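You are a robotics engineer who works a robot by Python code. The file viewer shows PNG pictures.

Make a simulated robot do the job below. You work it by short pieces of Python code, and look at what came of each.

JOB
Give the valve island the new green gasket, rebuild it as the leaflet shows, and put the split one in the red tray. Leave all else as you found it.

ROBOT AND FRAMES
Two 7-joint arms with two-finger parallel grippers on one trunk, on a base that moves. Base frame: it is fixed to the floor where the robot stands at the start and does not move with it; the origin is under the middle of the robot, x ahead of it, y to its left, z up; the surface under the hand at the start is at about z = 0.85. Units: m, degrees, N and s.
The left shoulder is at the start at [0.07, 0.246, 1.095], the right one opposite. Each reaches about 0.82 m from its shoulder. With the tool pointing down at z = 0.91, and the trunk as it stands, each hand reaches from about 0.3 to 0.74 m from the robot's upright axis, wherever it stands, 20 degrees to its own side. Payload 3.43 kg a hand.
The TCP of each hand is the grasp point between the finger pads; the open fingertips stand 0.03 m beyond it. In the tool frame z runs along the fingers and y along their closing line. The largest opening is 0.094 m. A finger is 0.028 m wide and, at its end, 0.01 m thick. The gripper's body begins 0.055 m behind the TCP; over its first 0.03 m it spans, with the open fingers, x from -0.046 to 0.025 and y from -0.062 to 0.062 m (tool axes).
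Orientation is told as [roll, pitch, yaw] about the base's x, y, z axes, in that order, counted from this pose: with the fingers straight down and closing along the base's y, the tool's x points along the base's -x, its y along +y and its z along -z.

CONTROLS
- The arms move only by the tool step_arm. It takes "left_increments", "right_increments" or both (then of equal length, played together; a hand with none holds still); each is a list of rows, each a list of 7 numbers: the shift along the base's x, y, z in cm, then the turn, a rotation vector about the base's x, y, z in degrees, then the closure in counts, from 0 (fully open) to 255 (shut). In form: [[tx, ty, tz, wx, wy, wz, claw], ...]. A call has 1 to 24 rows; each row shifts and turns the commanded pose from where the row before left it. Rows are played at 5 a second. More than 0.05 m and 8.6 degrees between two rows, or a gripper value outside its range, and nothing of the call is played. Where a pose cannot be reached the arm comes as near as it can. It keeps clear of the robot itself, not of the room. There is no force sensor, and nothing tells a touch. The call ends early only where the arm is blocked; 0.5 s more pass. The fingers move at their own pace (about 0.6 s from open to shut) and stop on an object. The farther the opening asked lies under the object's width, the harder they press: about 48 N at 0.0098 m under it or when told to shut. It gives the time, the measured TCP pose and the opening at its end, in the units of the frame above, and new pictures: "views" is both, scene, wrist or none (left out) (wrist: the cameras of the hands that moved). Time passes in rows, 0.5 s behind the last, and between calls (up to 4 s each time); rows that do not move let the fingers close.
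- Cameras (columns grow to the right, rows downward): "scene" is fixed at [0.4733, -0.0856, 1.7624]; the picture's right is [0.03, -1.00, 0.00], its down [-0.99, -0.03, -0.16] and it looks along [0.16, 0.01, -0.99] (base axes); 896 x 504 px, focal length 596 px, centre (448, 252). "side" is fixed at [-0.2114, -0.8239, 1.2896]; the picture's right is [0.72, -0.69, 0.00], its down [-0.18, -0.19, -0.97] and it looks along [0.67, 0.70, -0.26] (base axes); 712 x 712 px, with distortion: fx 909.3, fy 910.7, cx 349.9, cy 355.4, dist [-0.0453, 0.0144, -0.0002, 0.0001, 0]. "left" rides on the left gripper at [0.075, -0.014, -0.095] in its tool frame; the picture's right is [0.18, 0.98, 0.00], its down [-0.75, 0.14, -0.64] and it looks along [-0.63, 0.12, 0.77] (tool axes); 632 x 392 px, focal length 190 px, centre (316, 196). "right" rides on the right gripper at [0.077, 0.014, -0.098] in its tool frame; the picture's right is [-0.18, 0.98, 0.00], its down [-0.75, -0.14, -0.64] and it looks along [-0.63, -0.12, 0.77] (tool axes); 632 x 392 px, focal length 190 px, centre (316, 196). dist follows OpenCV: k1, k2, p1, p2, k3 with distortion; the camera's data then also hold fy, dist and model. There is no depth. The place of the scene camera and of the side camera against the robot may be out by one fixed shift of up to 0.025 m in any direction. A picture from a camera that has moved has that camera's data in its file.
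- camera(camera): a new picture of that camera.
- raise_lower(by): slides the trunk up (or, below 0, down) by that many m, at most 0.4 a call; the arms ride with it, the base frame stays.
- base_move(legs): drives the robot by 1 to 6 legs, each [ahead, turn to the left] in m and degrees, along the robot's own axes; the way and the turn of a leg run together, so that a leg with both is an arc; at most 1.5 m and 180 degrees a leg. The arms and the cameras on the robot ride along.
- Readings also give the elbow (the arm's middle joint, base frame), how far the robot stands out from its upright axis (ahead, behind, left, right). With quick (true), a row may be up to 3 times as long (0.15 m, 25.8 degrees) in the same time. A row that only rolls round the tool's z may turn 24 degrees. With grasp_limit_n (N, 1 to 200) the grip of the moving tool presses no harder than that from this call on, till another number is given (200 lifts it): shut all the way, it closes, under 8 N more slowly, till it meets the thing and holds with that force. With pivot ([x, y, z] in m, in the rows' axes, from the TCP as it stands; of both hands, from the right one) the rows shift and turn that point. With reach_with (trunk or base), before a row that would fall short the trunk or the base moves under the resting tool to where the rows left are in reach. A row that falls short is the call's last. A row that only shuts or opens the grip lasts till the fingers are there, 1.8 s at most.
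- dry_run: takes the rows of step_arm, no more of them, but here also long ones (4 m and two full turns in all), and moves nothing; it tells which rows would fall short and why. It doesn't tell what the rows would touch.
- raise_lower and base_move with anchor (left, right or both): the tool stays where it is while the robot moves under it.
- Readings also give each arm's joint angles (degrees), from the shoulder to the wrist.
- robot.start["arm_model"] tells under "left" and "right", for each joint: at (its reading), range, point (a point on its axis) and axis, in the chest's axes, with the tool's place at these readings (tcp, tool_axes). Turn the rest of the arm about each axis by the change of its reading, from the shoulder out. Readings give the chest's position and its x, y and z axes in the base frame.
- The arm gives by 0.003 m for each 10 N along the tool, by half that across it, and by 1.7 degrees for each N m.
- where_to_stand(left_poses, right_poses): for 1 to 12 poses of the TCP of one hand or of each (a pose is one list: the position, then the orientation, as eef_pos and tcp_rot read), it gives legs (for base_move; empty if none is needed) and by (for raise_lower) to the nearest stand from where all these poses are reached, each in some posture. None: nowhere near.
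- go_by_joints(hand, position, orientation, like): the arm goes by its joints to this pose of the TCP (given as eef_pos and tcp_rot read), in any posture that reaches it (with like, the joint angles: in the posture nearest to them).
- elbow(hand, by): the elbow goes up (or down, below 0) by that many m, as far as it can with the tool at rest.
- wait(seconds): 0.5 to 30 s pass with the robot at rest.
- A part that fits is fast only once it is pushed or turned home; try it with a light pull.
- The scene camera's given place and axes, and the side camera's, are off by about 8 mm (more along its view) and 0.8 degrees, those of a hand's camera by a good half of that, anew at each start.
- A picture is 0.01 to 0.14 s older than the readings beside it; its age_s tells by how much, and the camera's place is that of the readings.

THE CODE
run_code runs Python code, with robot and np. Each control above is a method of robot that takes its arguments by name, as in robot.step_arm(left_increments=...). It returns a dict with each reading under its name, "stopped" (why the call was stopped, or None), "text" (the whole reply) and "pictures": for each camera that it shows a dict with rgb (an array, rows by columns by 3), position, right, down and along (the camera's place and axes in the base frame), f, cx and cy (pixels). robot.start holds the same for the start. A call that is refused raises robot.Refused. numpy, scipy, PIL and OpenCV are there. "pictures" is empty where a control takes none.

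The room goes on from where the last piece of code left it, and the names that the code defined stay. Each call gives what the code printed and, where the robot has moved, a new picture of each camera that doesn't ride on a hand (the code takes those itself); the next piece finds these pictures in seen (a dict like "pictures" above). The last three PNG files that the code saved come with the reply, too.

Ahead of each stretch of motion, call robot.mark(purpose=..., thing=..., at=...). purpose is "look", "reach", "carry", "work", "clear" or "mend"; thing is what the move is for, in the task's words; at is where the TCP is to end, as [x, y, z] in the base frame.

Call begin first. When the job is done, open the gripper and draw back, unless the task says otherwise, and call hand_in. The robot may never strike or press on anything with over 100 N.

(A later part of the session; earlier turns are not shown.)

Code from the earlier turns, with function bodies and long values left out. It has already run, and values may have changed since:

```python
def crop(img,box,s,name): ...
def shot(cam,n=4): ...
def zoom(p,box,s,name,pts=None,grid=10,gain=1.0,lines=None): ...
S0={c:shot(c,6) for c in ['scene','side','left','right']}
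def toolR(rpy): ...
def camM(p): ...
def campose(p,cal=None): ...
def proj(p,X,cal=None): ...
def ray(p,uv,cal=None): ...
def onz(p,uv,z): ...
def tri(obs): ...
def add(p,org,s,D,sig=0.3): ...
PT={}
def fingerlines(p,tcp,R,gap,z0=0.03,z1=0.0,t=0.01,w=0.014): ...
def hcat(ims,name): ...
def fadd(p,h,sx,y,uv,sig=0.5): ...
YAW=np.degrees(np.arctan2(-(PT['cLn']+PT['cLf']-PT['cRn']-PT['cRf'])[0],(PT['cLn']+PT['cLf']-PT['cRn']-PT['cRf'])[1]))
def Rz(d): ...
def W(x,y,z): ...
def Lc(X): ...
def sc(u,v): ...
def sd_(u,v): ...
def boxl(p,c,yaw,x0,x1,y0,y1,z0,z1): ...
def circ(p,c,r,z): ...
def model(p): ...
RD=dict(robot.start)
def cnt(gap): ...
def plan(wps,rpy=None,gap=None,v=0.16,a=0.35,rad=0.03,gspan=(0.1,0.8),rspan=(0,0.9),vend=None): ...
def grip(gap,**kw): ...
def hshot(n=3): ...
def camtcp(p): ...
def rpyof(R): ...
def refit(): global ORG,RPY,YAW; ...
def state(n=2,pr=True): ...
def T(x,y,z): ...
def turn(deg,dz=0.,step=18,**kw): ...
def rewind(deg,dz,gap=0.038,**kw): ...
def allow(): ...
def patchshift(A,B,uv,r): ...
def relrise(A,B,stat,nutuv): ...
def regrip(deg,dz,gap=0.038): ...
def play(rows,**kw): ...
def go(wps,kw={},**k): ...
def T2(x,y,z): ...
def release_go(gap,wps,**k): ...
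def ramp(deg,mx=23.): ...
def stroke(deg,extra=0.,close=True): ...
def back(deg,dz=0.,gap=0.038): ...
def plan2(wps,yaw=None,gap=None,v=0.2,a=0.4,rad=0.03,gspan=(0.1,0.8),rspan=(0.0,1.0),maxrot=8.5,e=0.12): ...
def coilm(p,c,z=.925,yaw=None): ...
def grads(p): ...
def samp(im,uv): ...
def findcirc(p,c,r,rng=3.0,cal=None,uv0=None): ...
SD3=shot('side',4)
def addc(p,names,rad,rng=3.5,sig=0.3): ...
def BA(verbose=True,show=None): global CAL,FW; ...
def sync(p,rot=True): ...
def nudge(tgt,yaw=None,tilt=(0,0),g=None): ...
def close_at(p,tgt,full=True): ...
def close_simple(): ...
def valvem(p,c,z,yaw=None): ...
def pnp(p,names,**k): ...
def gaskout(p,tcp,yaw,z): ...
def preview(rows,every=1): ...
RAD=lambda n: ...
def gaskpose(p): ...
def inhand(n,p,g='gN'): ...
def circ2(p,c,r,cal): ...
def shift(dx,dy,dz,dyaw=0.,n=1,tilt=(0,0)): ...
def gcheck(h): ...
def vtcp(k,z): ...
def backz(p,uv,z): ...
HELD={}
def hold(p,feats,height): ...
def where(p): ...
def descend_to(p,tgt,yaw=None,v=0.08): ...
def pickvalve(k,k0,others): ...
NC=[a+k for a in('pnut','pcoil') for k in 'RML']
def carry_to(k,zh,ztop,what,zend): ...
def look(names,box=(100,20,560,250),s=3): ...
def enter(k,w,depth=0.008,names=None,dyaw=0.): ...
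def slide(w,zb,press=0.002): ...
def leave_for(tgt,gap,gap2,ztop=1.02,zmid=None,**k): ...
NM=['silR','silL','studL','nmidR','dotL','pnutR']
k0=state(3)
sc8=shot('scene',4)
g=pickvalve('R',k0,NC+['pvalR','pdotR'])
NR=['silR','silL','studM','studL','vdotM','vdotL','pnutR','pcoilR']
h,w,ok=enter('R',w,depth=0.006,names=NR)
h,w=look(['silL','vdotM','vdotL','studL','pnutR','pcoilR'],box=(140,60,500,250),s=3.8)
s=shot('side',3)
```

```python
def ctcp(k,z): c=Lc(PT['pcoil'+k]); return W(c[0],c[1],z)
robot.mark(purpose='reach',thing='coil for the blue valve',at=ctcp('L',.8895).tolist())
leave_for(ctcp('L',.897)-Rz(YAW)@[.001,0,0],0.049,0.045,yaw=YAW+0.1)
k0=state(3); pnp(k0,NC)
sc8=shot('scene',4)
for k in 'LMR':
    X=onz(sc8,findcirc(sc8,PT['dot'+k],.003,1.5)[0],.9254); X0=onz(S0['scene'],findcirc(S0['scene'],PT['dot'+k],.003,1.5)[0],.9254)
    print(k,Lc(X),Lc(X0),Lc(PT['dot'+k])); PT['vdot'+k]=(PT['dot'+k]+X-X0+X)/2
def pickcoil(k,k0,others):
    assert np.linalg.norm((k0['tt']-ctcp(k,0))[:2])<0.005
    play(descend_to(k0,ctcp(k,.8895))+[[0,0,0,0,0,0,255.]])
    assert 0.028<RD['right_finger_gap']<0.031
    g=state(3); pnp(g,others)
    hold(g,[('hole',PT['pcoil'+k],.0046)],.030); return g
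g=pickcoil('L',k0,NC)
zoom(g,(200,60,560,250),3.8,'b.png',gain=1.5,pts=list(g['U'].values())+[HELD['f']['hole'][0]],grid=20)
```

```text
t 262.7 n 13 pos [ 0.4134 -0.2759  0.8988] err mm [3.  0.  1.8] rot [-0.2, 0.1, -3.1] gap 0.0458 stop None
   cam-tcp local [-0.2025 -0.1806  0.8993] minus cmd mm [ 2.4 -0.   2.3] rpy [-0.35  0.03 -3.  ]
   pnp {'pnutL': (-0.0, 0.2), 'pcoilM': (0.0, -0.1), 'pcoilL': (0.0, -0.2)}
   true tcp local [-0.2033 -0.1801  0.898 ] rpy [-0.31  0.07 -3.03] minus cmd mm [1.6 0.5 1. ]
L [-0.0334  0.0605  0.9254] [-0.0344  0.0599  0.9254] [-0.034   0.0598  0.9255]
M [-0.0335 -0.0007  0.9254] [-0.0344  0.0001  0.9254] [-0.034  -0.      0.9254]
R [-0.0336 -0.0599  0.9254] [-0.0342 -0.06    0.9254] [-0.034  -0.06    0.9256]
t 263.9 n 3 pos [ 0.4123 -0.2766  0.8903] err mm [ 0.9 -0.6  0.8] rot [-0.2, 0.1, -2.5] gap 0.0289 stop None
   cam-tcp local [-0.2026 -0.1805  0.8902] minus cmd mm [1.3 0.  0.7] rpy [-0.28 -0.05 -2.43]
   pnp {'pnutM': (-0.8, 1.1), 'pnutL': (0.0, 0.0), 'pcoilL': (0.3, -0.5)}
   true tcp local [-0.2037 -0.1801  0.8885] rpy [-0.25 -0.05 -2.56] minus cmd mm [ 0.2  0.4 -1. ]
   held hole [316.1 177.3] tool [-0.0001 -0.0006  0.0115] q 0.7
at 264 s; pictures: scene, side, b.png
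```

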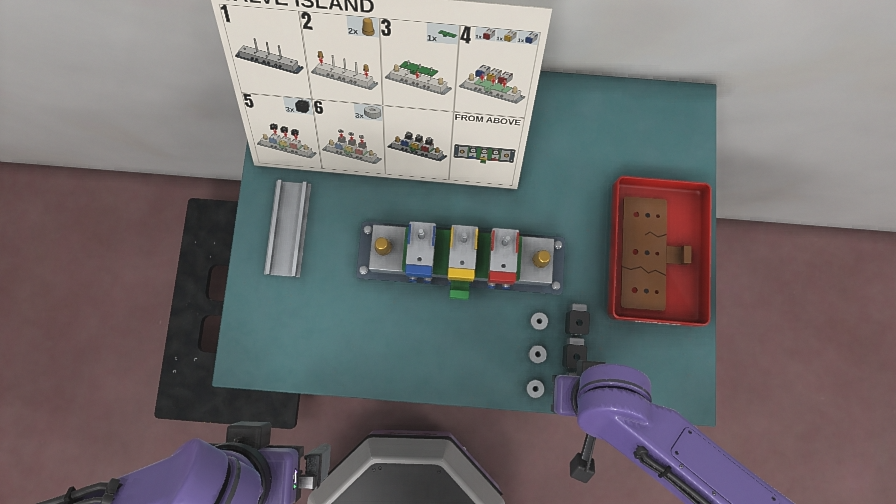

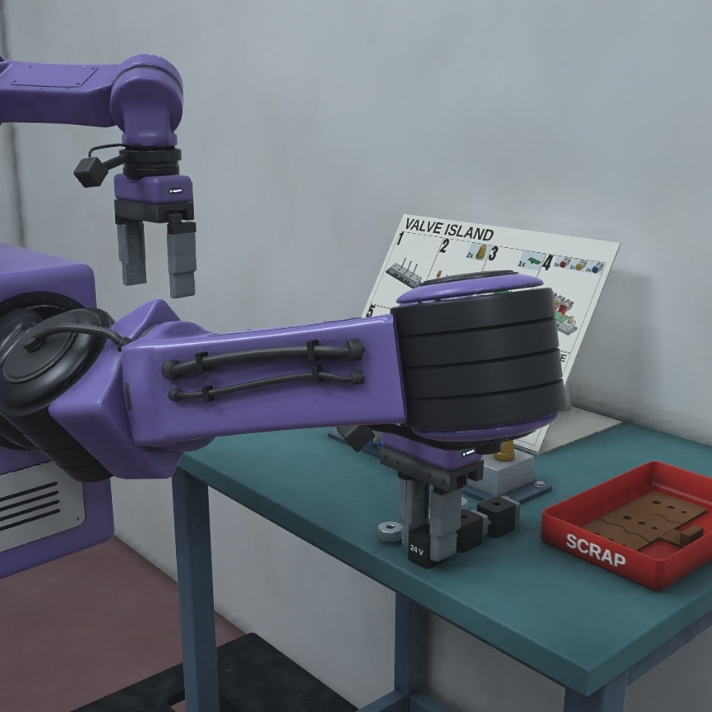

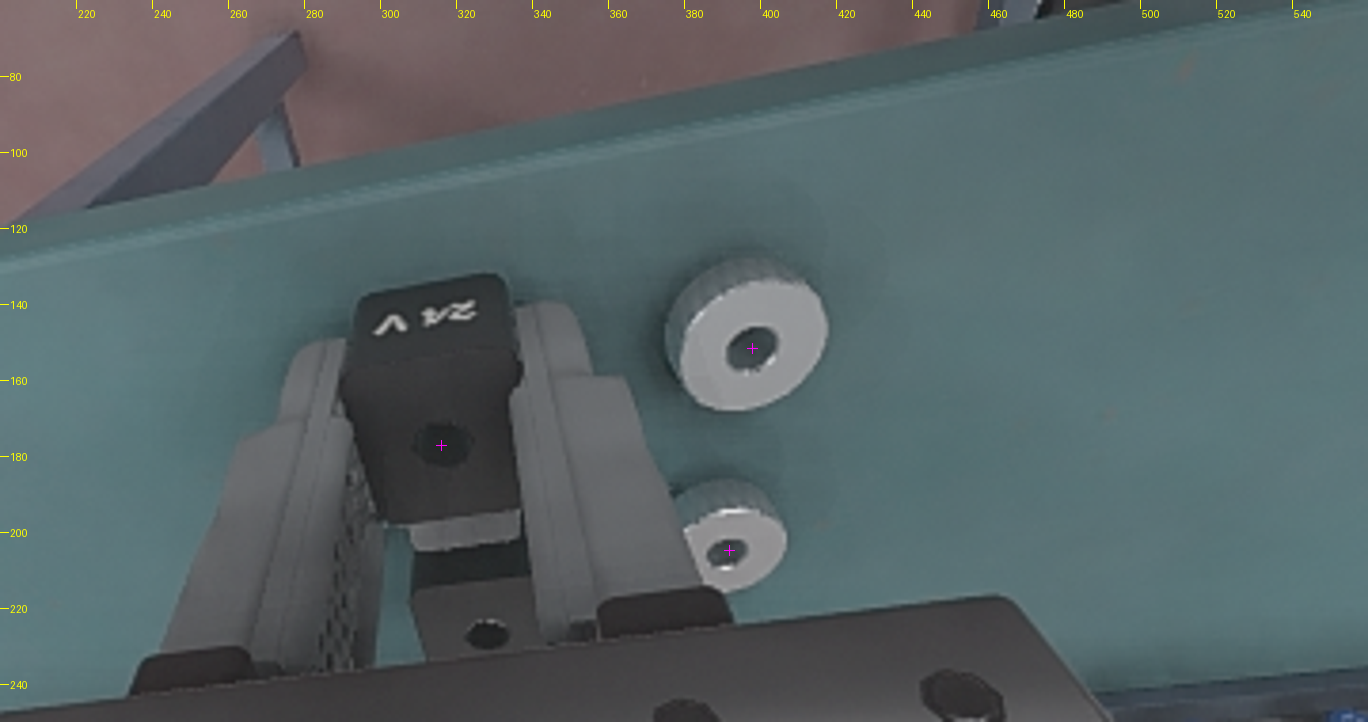

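```python
carry_to('L',0.007,1.034,'coil, onto the blue valve',.967)
NL=['silR','silL','studM','studR','vdotM','vdotR','vdotL','pnutR','pcoilR']
h,w=look(NL)
```

```text
t 267.6 n 16 pos [ 0.6262 -0.046   1.0145] err mm [-0.7 -0.8  2. ] rot [-0.2, 0.1, -2.5] gap 0.0289 stop None
   cam-tcp local [-0.001   0.0606  1.0132] minus cmd mm [-0.8 -0.1  0.7] rpy [-0.22  0.05 -2.5 ]
   pnp {'silR': (-0.4, 0.4), 'silL': (0.3, -0.3), 'studM': (0.3, 0.5), 'studR': (0.0, -0.2), 'vdotM': (0.1, 0.1), 'vdotR': (-0.4, -0.2), 'vdotL': (-0.2, 0.0), 'pnutR': (0.1, 0.1), 'pcoilR': (0.1, -0.1)}
   true tcp local [-0.0012  0.0609  1.0132] rpy [-0.16  0.04 -2.54] minus cmd mm [-1.1  0.2  0.7]
    hole slip px [0.8 0.2] top [-0.0011  0.0602  1.0017] bottom [-0.0012  0.0602  0.9717]
at 268 s; pictures: scene, side, a.png
```

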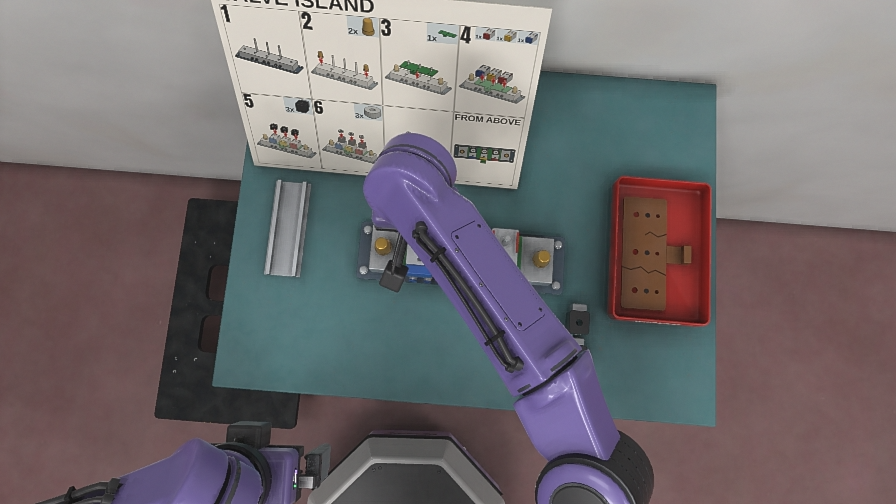

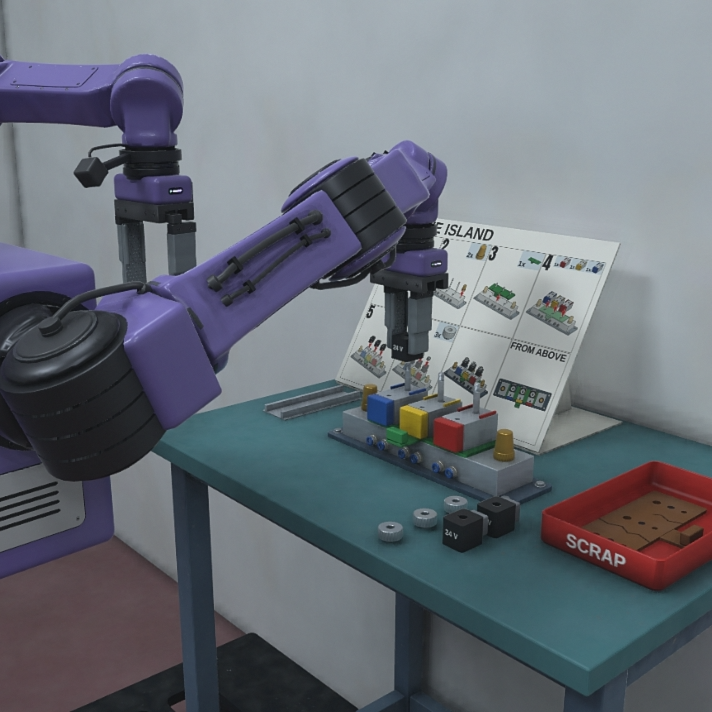

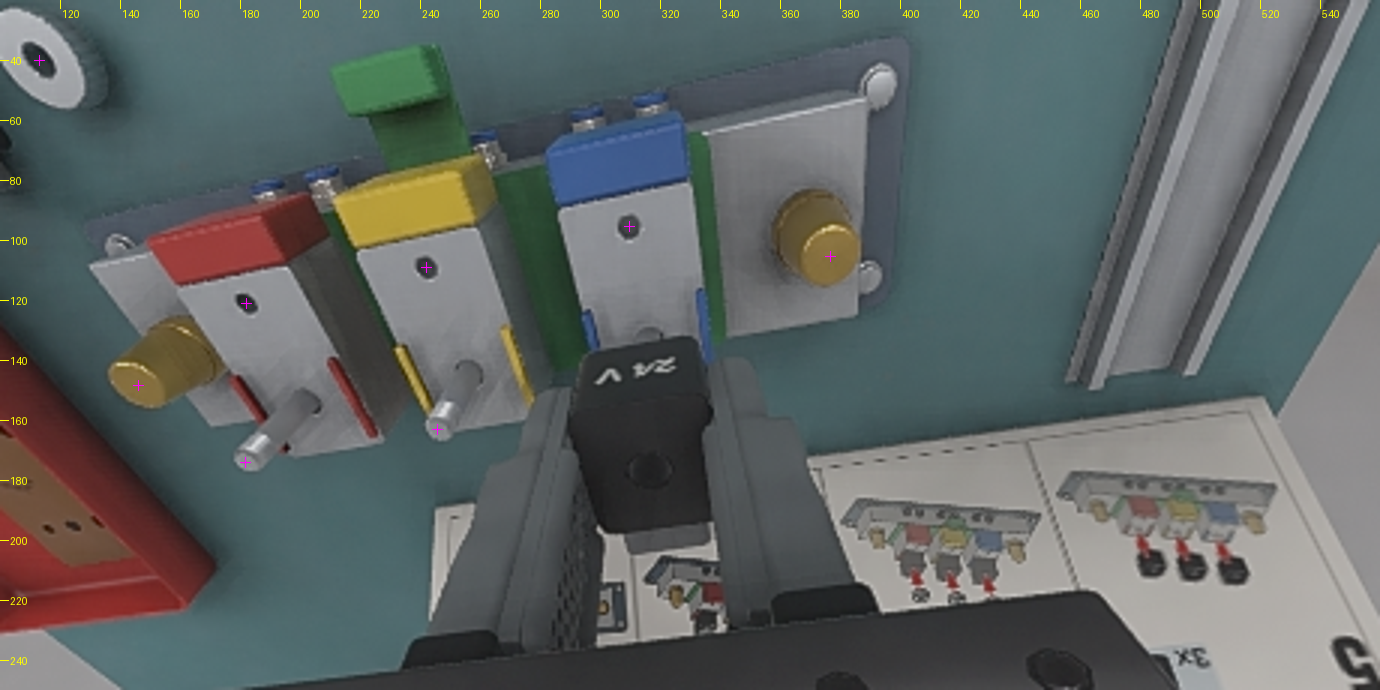

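```python
w['hole']=w['hole']+[0.0002,0.0002,0]
h,w,ok=enter('L',w,depth=0.007,names=NL)
assert ok
slide(w,.9255,press=0.001)
h,w=look(['silR','silL','studM','studR','vdotM','vdotR','vdotL'],box=(140,60,500,250),s=3.8)
assert w['hole'][2]<0.9268
robot.mark(purpose='reach',thing='coil for the yellow valve',at=ctcp('M',.8895).tolist())
leave_for(ctcp('M',.897),0.044,0.045,yaw=YAW-0.1)
k0=state(3); pnp(k0,['pnutR','pnutM','pnutL','pcoilM','pcoilR'])
g=pickcoil('M',k0,['pnutM','pnutL','pcoilM'])
carry_to('M',0.007,1.034,'coil, onto the yellow valve',.967)
NM=['silR','silL','studL','studR','vdotM','vdotR','vdotL','pnutR','pcoilR']
h2,w=look(NM)
zoom(h,(140,60,500,250),3.8,'b.png',gain=1.3)
```

```text
t 269.1 n 5 pos [ 0.6275 -0.0464  0.999 ] err mm [-0.3 -0.7  1.2] rot [-0.1, 0.1, -2.5] gap 0.0289 stop None
   cam-tcp local [0.0014 0.0597 0.9992] minus cmd mm [ 0.6 -0.5  1.4] rpy [-0.21  0.07 -2.5 ]
   pnp {'silR': (0.3, 0.9), 'silL': (0.3, -0.4), 'studM': (-0.2, 0.6), 'studR': (0.1, -0.3), 'vdotM': (-0.0, 0.0), 'vdotR': (-0.3, -0.2), 'vdotL': (0.0, -0.0), 'pnutR': (0.2, 0.2), 'pcoilR': (-0.1, -0.2)}
   true tcp local [0.0003 0.0594 0.9994] rpy [-0.13  0.07 -2.59] minus cmd mm [-0.5 -0.8  1.6]
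    hole slip px [0.8 0.2] top [0.0005 0.0587 0.9878] bottom [0.0004 0.0588 0.9578]
sank 13.869913005579937 of 14.719256314098532
t 270.9 n 8 pos [ 0.6281 -0.0453  0.9687] err mm [0.3 0.4 4.3] rot [0.0, -0.1, -2.5] gap 0.0289 stop None
   cam-tcp local [0.0014 0.0596 0.9683] minus cmd mm [ 0.6 -0.6  3.8] rpy [-0.25 -0.16 -2.51]
   pnp {'silR': (0.0, 0.6), 'silL': (0.7, -0.3), 'studM': (0.1, -0.2), 'studR': (-0.0, -0.3), 'vdotM': (0.0, 0.2), 'vdotR': (-0.3, -0.0), 'vdotL': (-0.0, 0.2)}
   true tcp local [-0.0001  0.0601  0.9682] rpy [-0.24 -0.1  -2.57] minus cmd mm [-0.9 -0.1  3.7]
    hole slip px [ 0.7 -1.4] top [0.     0.0595 0.9567] bottom [0.0001 0.0595 0.9267]
t 274.4 n 14 pos [ 0.4627 -0.2782  0.8964] err mm [ 0.1 -0.1 -0.6] rot [-0.1, 0.0, -2.5] gap 0.0438 stop None
   cam-tcp local [-0.1515 -0.1817  0.8955] minus cmd mm [ 1.1 -1.6 -1.5] rpy [-0.17  0.01 -2.46]
   pnp {'pnutM': (-0.1, 0.7), 'pnutL': (0.0, -0.2), 'pcoilM': (0.2, -0.1), 'pcoilR': (-0.0, -0.0)}
   true tcp local [-0.1526 -0.1804  0.8954] rpy [-0.11  0.05 -2.45] minus cmd mm [ 0.  -0.3 -1.6]
t 276.0 n 3 pos [ 0.4627 -0.2779  0.8909] err mm [0.1 0.2 1.4] rot [-0.1, -0.1, -3.0] gap 0.0292 stop None
   cam-tcp local [-0.151  -0.1788  0.8899] minus cmd mm [1.7 1.3 0.4] rpy [-0.26 -0.08 -2.94]
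   pnp {'pnutM': (0.1, 0.3), 'pnutL': (-0.0, -0.1), 'pcoilM': (-0.1, -0.2)}
   true tcp local [-0.1528 -0.1795  0.8897] rpy [-0.25 -0.04 -2.97] minus cmd mm [-0.1  0.6  0.2]
   held hole [316.3 176.4] tool [-0.0003 -0.0005  0.0127] q 0.72
t 279.4 n 14 pos [ 0.6268 -0.1027  1.0156] err mm [3.1 2.5 1.9] rot [-0.1, 0.0, -3.0] gap 0.0292 stop None
   cam-tcp local [0.0012 0.002  1.0169] minus cmd mm [1.5 1.5 3.1] rpy [-0.24 -0.16 -2.99]
   pnp {'silR': (0.3, 0.7), 'silL': (-0.1, -0.3), 'studL': (4.2, 5.7), 'studR': (0.1, 0.5), 'vdotM': (-0.2, -0.0), 'vdotR': (-0.0, -0.4), 'vdotL': (-0.3, 0.0), 'pnutR': (0.1, -0.0), 'pcoilR': (0.2, -0.3)}
   true tcp local [0.0003 0.0016 1.0156] rpy [-0.18 -0.1  -3.05] minus cmd mm [0.6 1.  1.8]
    hole slip px [ 0.4 -0. ] top [0.0006 0.001  1.0028] bottom [0.0007 0.0011 0.9728]
at 279 s; pictures: scene, side, a.png, b.png
```

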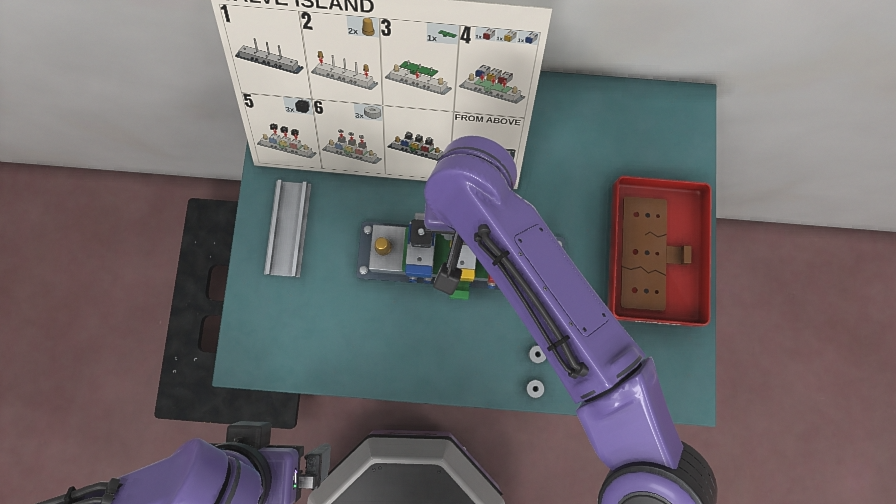

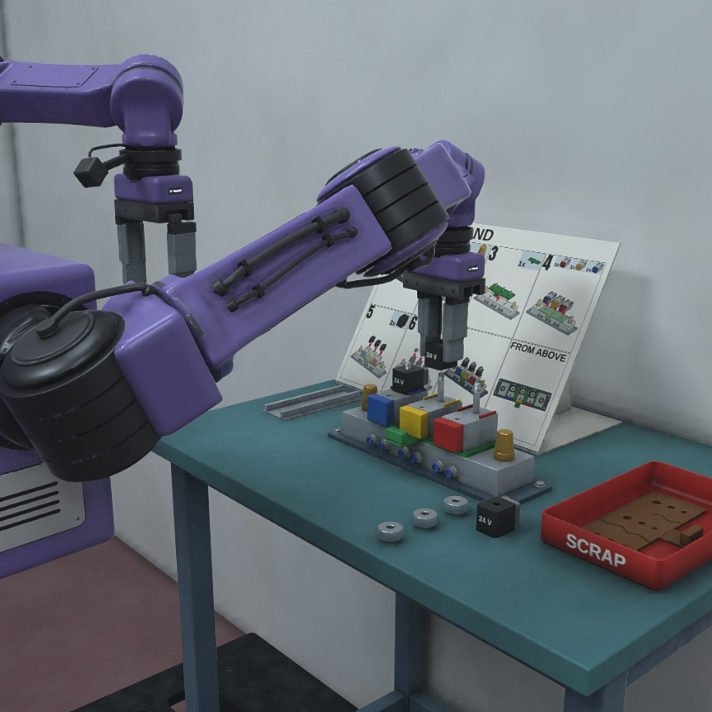

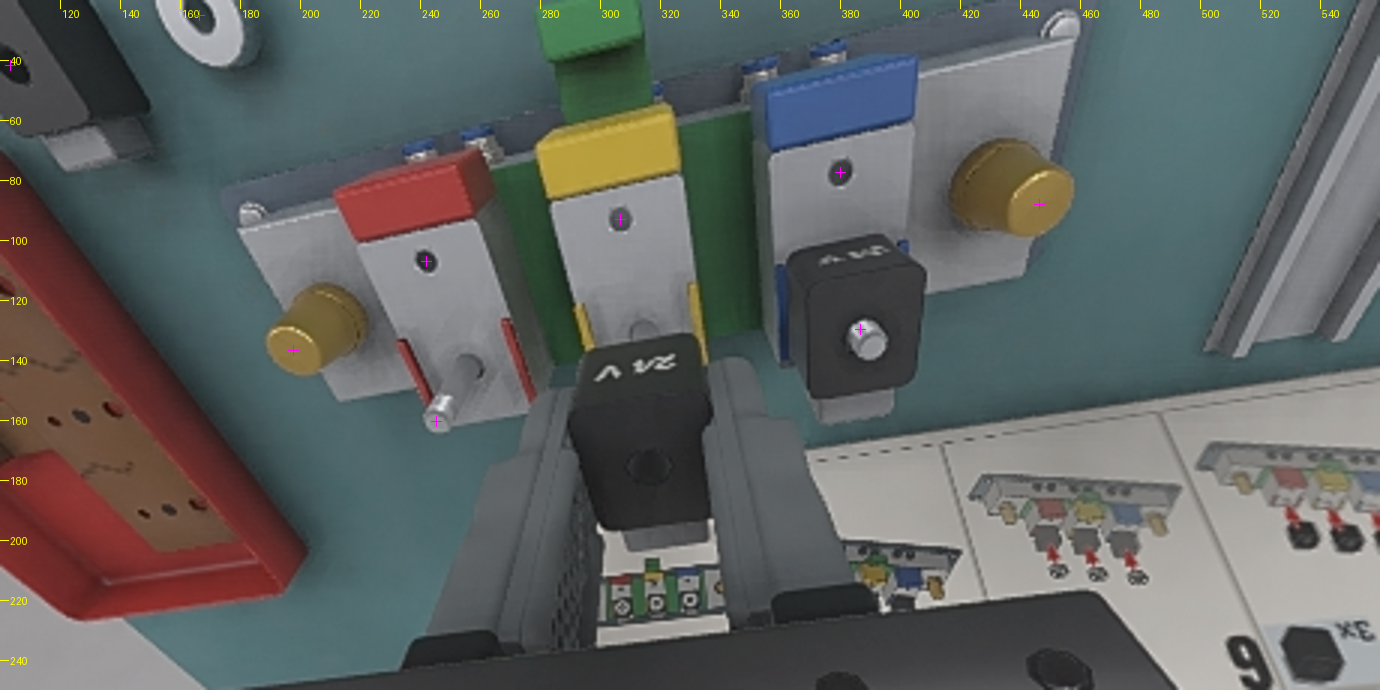

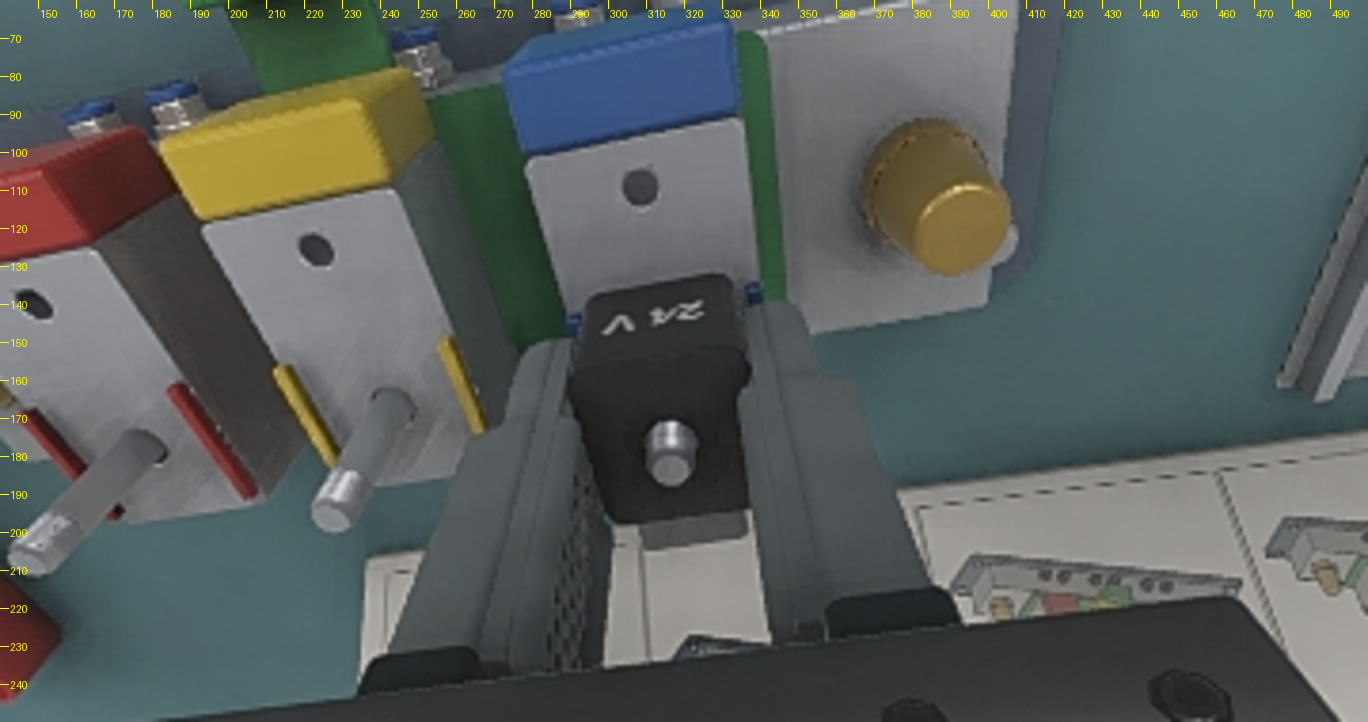

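```python
s=shot('side',5)
hcat([zoom(x,(383,355,430,402),14,None,gain=1.7) for x in(SD3,s)],'b.png')
print(patchshift(SD3,s,np.array([398.,382.]),5),patchshift(SD3,s,np.array([388.,396.]),4))
```

```text
(array([ 0.4785, -0.0436]), np.float64(0.10246373292855838)) (array([ 0.0348, -0.2276]), np.float64(0.12352564746963182))
at 279 s; pictures: b.png
```

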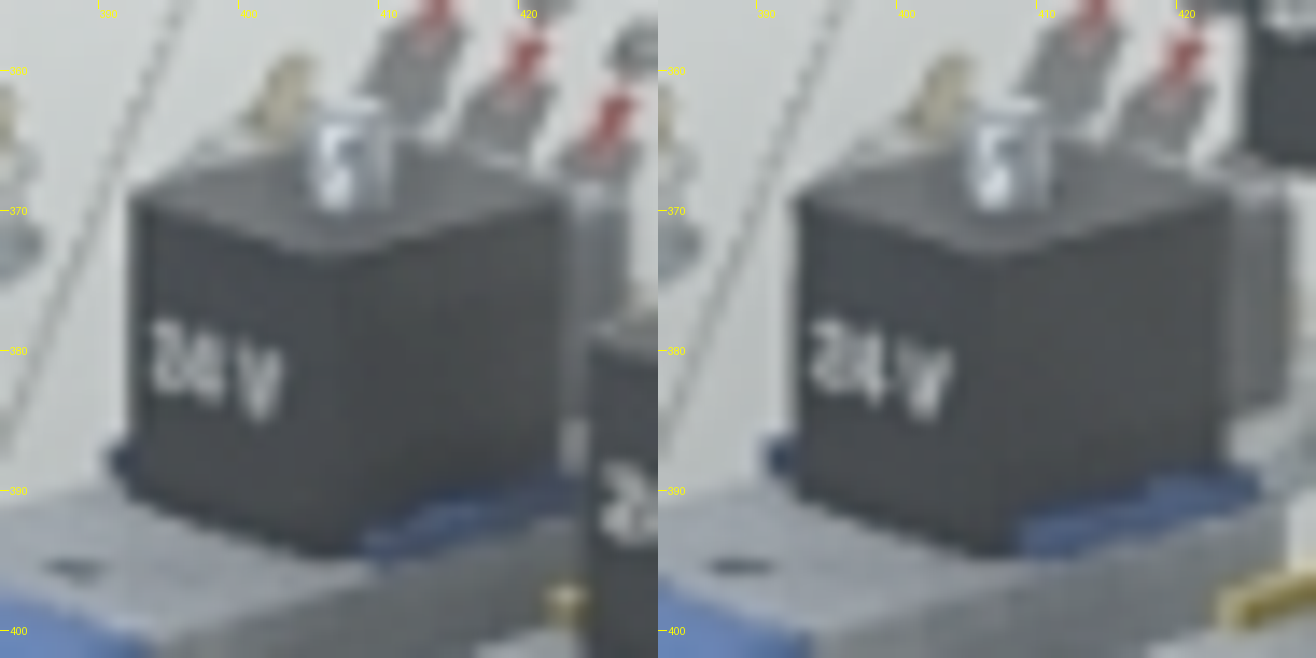

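```python
NM=['silR','silL','studR','vdotM','vdotR','vdotL','pnutR','pcoilR']
w['hole']=w['hole']-[0.0001,0.0001,0]
h,w,ok=enter('M',w,depth=0.007,names=NM)
assert ok
slide(w,.9255,press=0.001)
h,w=look(['silR','silL','studL','studR','vdotM','vdotR','vdotL'],box=(140,60,500,250),s=3.8)
assert w['hole'][2]<0.9270
robot.mark(purpose='reach',thing='coil for the red valve',at=ctcp('R',.8895).tolist())
leave_for(ctcp('R',.897),0.044,0.045,yaw=YAW+0.1)
k0=state(3); pnp(k0,['pnutR','pnutM','pnutL','pcoilR'])
g=pickcoil('R',k0,['pnutM','pnutL','pnutR','pcoilR'])
carry_to('R',0.007,1.034,'coil, onto the red valve',.967)
NR=['silR','silL','studL','studM','vdotM','vdotR','vdotL','pnutR']
h2,w=look(NR)
zoom(h,(140,60,500,250),3.8,'b.png',gain=1.3)
```

```text
t 280.7 n 5 pos [ 0.6237 -0.1071  1.0001] err mm [ 0.6 -0.9  2.2] rot [-0.1, 0.0, -3.0] gap 0.0292 stop None
   cam-tcp local [0.0018 0.0002 0.9999] minus cmd mm [2.7 0.6 2. ] rpy [-0.27 -0.03 -3.01]
   pnp {'silR': (-0.0, 0.7), 'silL': (0.6, -0.2), 'studR': (0.0, -0.1), 'vdotM': (-0.1, 0.1), 'vdotR': (-0.3, -0.2), 'vdotL': (-0.0, -0.0), 'pnutR': (0.1, 0.2), 'pcoilR': (-0.0, -0.2)}
   true tcp local [-0.0006 -0.0007  0.9998] rpy [-0.24 -0.01 -3.05] minus cmd mm [ 0.3 -0.3  1.9]
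    hole slip px [0.4 0.1] top [-0.0003 -0.0013  0.9871] bottom [-0.0003 -0.0012  0.9571]
sank 15.77404534680582 of 15.825050645105636
t 282.8 n 8 pos [ 0.6238 -0.1068  0.9692] err mm [ 0.7 -0.6  3.8] rot [-0.1, -0.2, -3.0] gap 0.0292 stop None
   cam-tcp local [ 0.0003 -0.0011  0.9693] minus cmd mm [ 1.1 -0.7  3.9] rpy [-0.35 -0.2  -2.92]
   pnp {'silR': (0.3, 0.7), 'silL': (0.8, -0.2), 'studL': (0.2, -0.1), 'studR': (-0.0, -0.5), 'vdotM': (0.0, 0.2), 'vdotR': (-0.2, -0.3), 'vdotL': (-0.3, 0.4)}
   true tcp local [-0.001  -0.0003  0.9686] rpy [-0.25 -0.2  -2.95] minus cmd mm [-0.2  0.1  3.2]
    hole slip px [ 1.5 -0.7] top [-0.0007 -0.0009  0.9559] bottom [-0.0006 -0.0009  0.9259]
t 285.9 n 12 pos [ 0.5146 -0.2816  0.8987] err mm [1.7 1.  1.7] rot [-0.1, -0.1, -3.0] gap 0.044 stop None
   cam-tcp local [-0.1001 -0.1807  0.8982] minus cmd mm [2.  1.4 1.2] rpy [-0.15 -0.12 -2.94]
   pnp {'pnutR': (0.2, 0.4), 'pnutM': (-0.2, -0.1), 'pcoilR': (-0.0, -0.3)}
   true tcp local [-0.1014 -0.1814  0.8976] rpy [-0.15 -0.1  -2.95] minus cmd mm [0.8 0.7 0.6]
t 287.3 n 3 pos [ 0.5141 -0.2839  0.8931] err mm [ 1.2 -1.3  3.6] rot [-0.1, -0.1, -3.0] gap 0.0293 stop None
   cam-tcp local [-0.1025 -0.1829  0.8914] minus cmd mm [-0.4 -0.8  1.9] rpy [-0.29 -0.08 -2.89]
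   pnp {'pnutM': (-0.0, -0.1), 'pnutR': (-0.2, 0.3), 'pcoilR': (0.3, -1.9)}
   true tcp local [-0.1026 -0.1825  0.8907] rpy [-0.27 -0.07 -2.91] minus cmd mm [-0.5 -0.3  1.2]
   held hole [317.4 177.5] tool [-0.0019 -0.0001  0.0137] q 0.71
t 290.0 n 12 pos [ 0.6196 -0.1666  1.0175] err mm [ 0.5 -1.1  2.8] rot [-0.1, -0.1, -3.0] gap 0.0289 stop None
   cam-tcp local [-0.0001 -0.06    1.0157] minus cmd mm [ 1.8 -0.2  1. ] rpy [-0.28 -0.24 -2.95]
   pnp {'silR': (-0.1, 0.2), 'silL': (0.5, 0.3), 'studL': (0.1, 0.0), 'studM': (0.1, -0.3), 'vdotM': (-0.1, 0.1), 'vdotR': (-0.1, -0.4), 'vdotL': (-0.1, 0.1), 'pnutR': (-0.0, 0.1)}
   true tcp local [-0.0015 -0.0599  1.0161] rpy [-0.26 -0.24 -2.93] minus cmd mm [0.5 0.  1.4]
    hole slip px [-0.5  0.2] top [ 0.0005 -0.06    1.0024] bottom [ 0.0006 -0.06    0.9724]
at 290 s; pictures: scene, side, a.png, b.png
```

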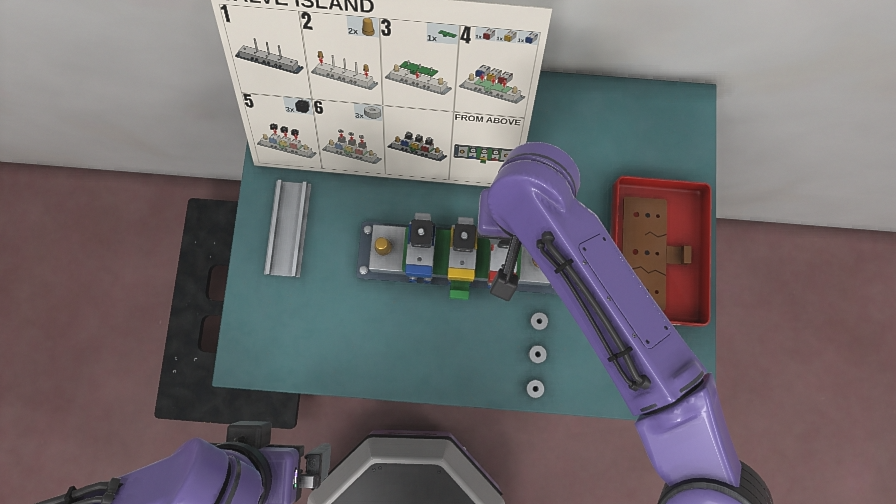

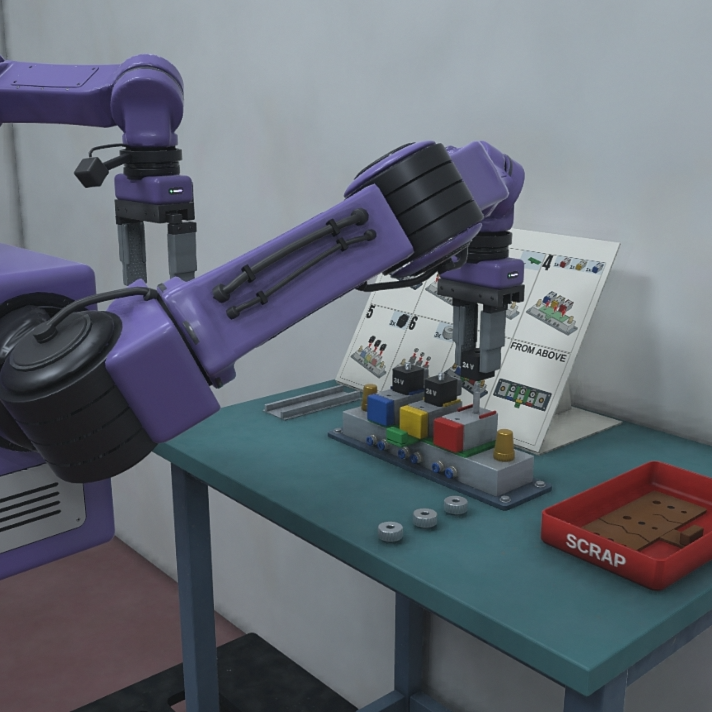

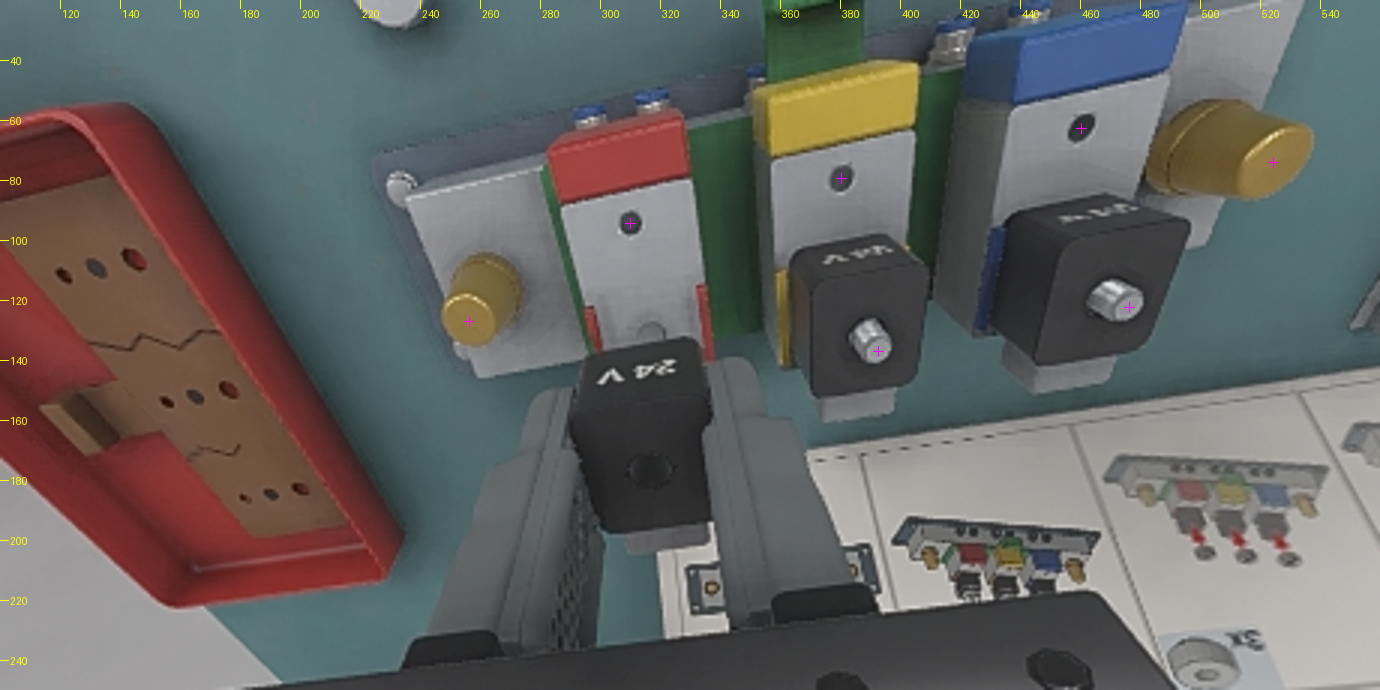

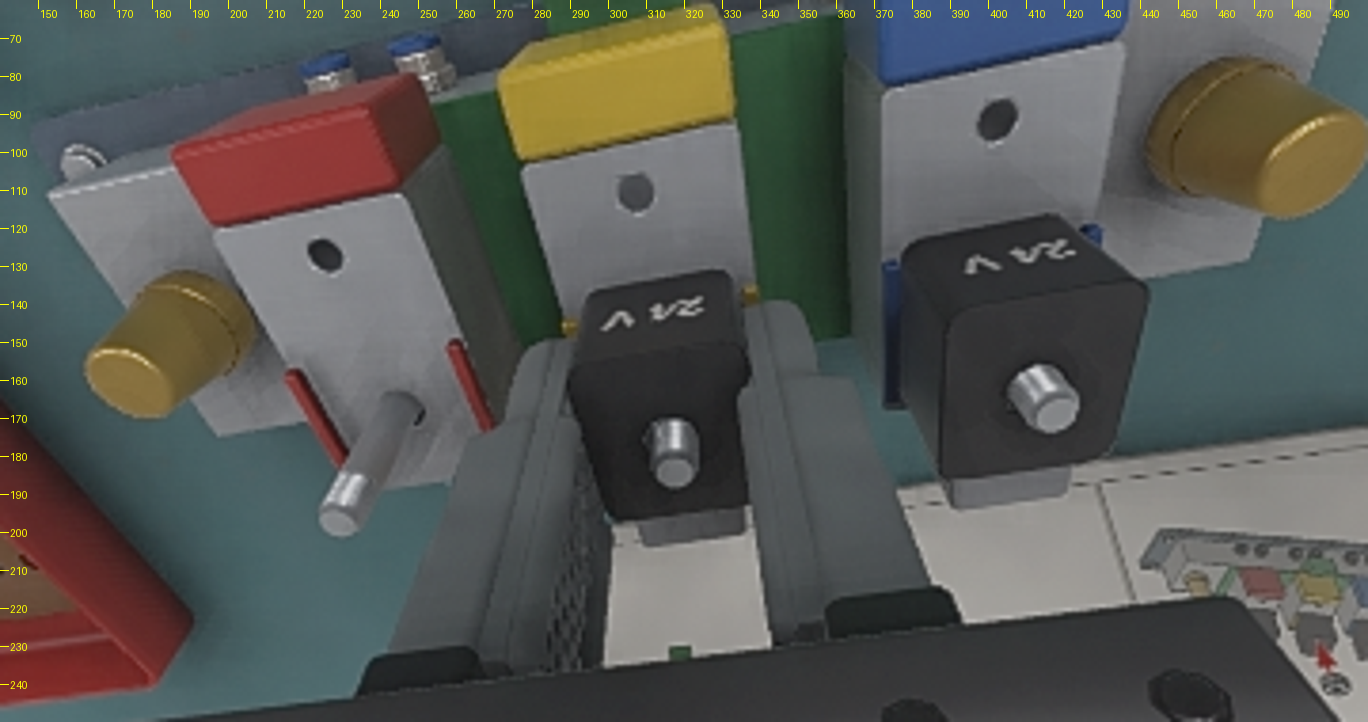

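```python
s=shot('side',5)
# "24 V" mark and hole: compare with the same coil seated at the start
d0,e0=None,None
A=S0['side']; uv=np.array([467.,403.5])
pred=proj(s,W(-.015,-.06,.9405)+ (W(*w['hole'])-W(0,-.06,.9255)))[0]-proj(s,W(-.015,-.06,.9405))[0]
print('pred shift',pred)
B=dict(s); B['rgb']=np.roll(s['rgb'],(-int(round(pred[1])),-int(round(pred[0]))),(0,1))
d,e=patchshift(A,B,uv,6); print('measured',d+np.round(pred),e)
J=np.array([proj(s,W(-.015,-.06,.987)+Rz(YAW)@v)[0]-proj(s,W(-.015,-.06,.987))[0] for v in np.eye(3)*.001]); print('px per mm',J)
zoom(s,(445,335,510,420),11,'b.png',gain=1.7,lines=coilm(s,W(*w['hole']),w['hole'][2]))
```

```text
pred shift [  1.5417 -37.2528]
measured [  1.2361 -37.6428] 0.24241094318018303
px per mm [[ 0.5627 -0.1585]
 [-0.6243 -0.1777]
 [ 0.0261 -0.8024]]
at 290 s; pictures: b.png
```

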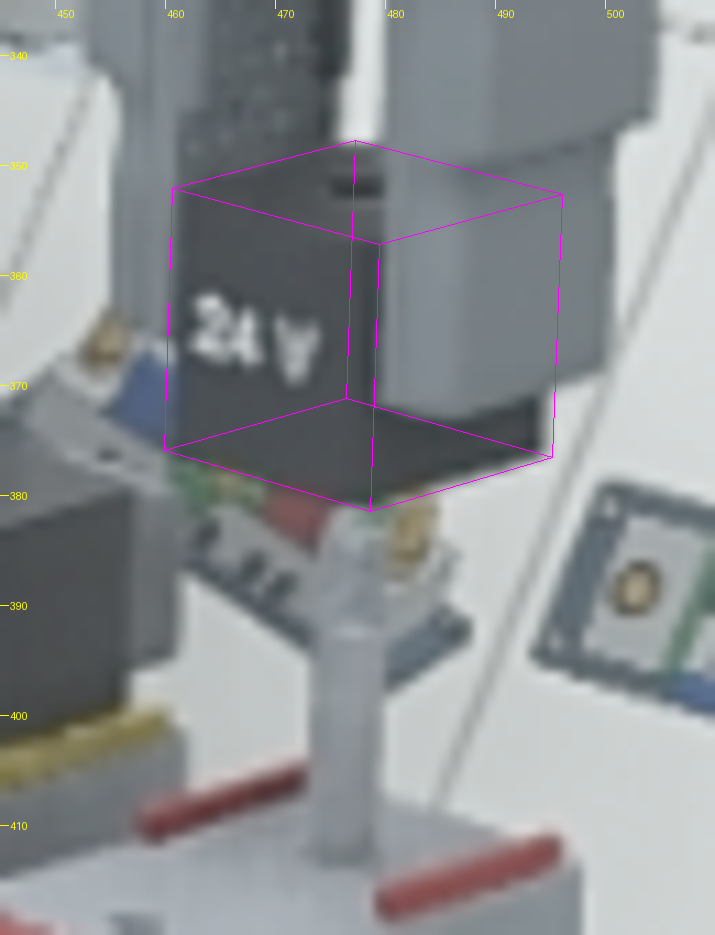

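```python
w['hole']=w['hole']+[-0.0004,0.0,0.0005]
h,w,ok=enter('R',w,depth=0.007,names=NR)
assert ok
slide(w,.9250,press=0.0005)
h,w=look(['silR','silL','studL','studM','vdotM','vdotR','vdotL'],box=(140,60,500,250),s=3.8)
assert w['hole'][2]<0.9265
def ntcp(k,z): c=Lc(PT['pnut'+k]); return W(c[0],c[1],z)
robot.mark(purpose='reach',thing='nut for the blue valve',at=ntcp('L',.8821).tolist())
leave_for(ntcp('L',.897),0.044,0.040,yaw=YAW+135,rspan=(0.22,0.97),kw=dict(quick=True),maxrot=13)
k0=state(3); pnp(k0,['pnutR','pnutM','pnutL']); allow()
zoom(k0,(100,0,560,250),3,'b.png',gain=1.3,pts=list(k0['U'].values()),grid=20)
sc9=shot('scene',4)
```

```text
t 291.5 n 5 pos [ 0.6194 -0.166   1.0003] err mm [ 0.5 -0.5  1.4] rot [-0.1, -0.2, -3.0] gap 0.0289 stop None
   cam-tcp local [-0.0001 -0.0602  1.0003] minus cmd mm [ 2.  -0.3  1.4] rpy [-0.27 -0.23 -2.91]
   pnp {'silR': (0.0, 0.3), 'silL': (0.6, 0.2), 'studL': (0.2, -0.0), 'studM': (0.1, -0.3), 'vdotM': (-0.1, 0.1), 'vdotR': (-0.1, -0.3), 'vdotL': (-0.3, 0.3)}
   true tcp local [-0.0023 -0.0601  0.9996] rpy [-0.27 -0.23 -2.92] minus cmd mm [-0.1 -0.2  0.8]
    hole slip px [-0.4  0.1] top [-0.0003 -0.0602  0.9859] bottom [-0.0002 -0.0602  0.9559]
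sank 16.95627568768043 of 15.86133167799008
t 293.2 n 8 pos [ 0.6195 -0.1664  0.9696] err mm [ 0.6 -0.9  2.2] rot [0.0, -0.3, -3.0] gap 0.0289 stop None
   cam-tcp local [ 0.0002 -0.0611  0.9683] minus cmd mm [ 2.3 -1.2  0.8] rpy [-0.36 -0.29 -2.92]
   pnp {'silR': (-0.3, 0.5), 'silL': (-0.1, 0.5), 'studL': (-0.2, 1.4), 'studM': (0.8, -0.2), 'vdotM': (0.2, -0.1), 'vdotR': (-0.2, -0.2), 'vdotL': (0.0, -0.1)}
   true tcp local [-0.0019 -0.0598  0.9682] rpy [-0.36 -0.19 -3.13] minus cmd mm [0.3 0.1 0.7]
    hole slip px [-0.5 -0.3] top [ 0.0001 -0.0599  0.9545] bottom [ 0.0002 -0.06    0.9245]
t 297.4 n 17 pos [ 0.4135 -0.2206  0.8989] err mm [-0.7 -0.6  1.9] rot [-0.4, -0.1, 132.0] gap 0.0409 stop None
   cam-tcp local [-0.205  -0.1265  0.8982] minus cmd mm [-1.1 -2.   1.2] rpy [ -0.39  -0.06 132.19]
   pnp {'pnutR': (-0.0, 0.0), 'pnutM': (0.0, 0.0), 'pnutL': (-0.1, -0.1)}
   true tcp local [-0.2038 -0.1262  0.8979] rpy [ -0.44  -0.01 132.18] minus cmd mm [ 0.1 -1.7  0.9]
['right_joint angles: [101.6, 64.1, 75.9, 124.7, -56.7, -101.0, -41.0]', 'right_elbow: [0.2218, -0.4954, 1.1213]', "right joints allow a turn about the tool's z of: [310.0, -140.0]"]
at 297 s; pictures: scene, side, a.png, b.png
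```

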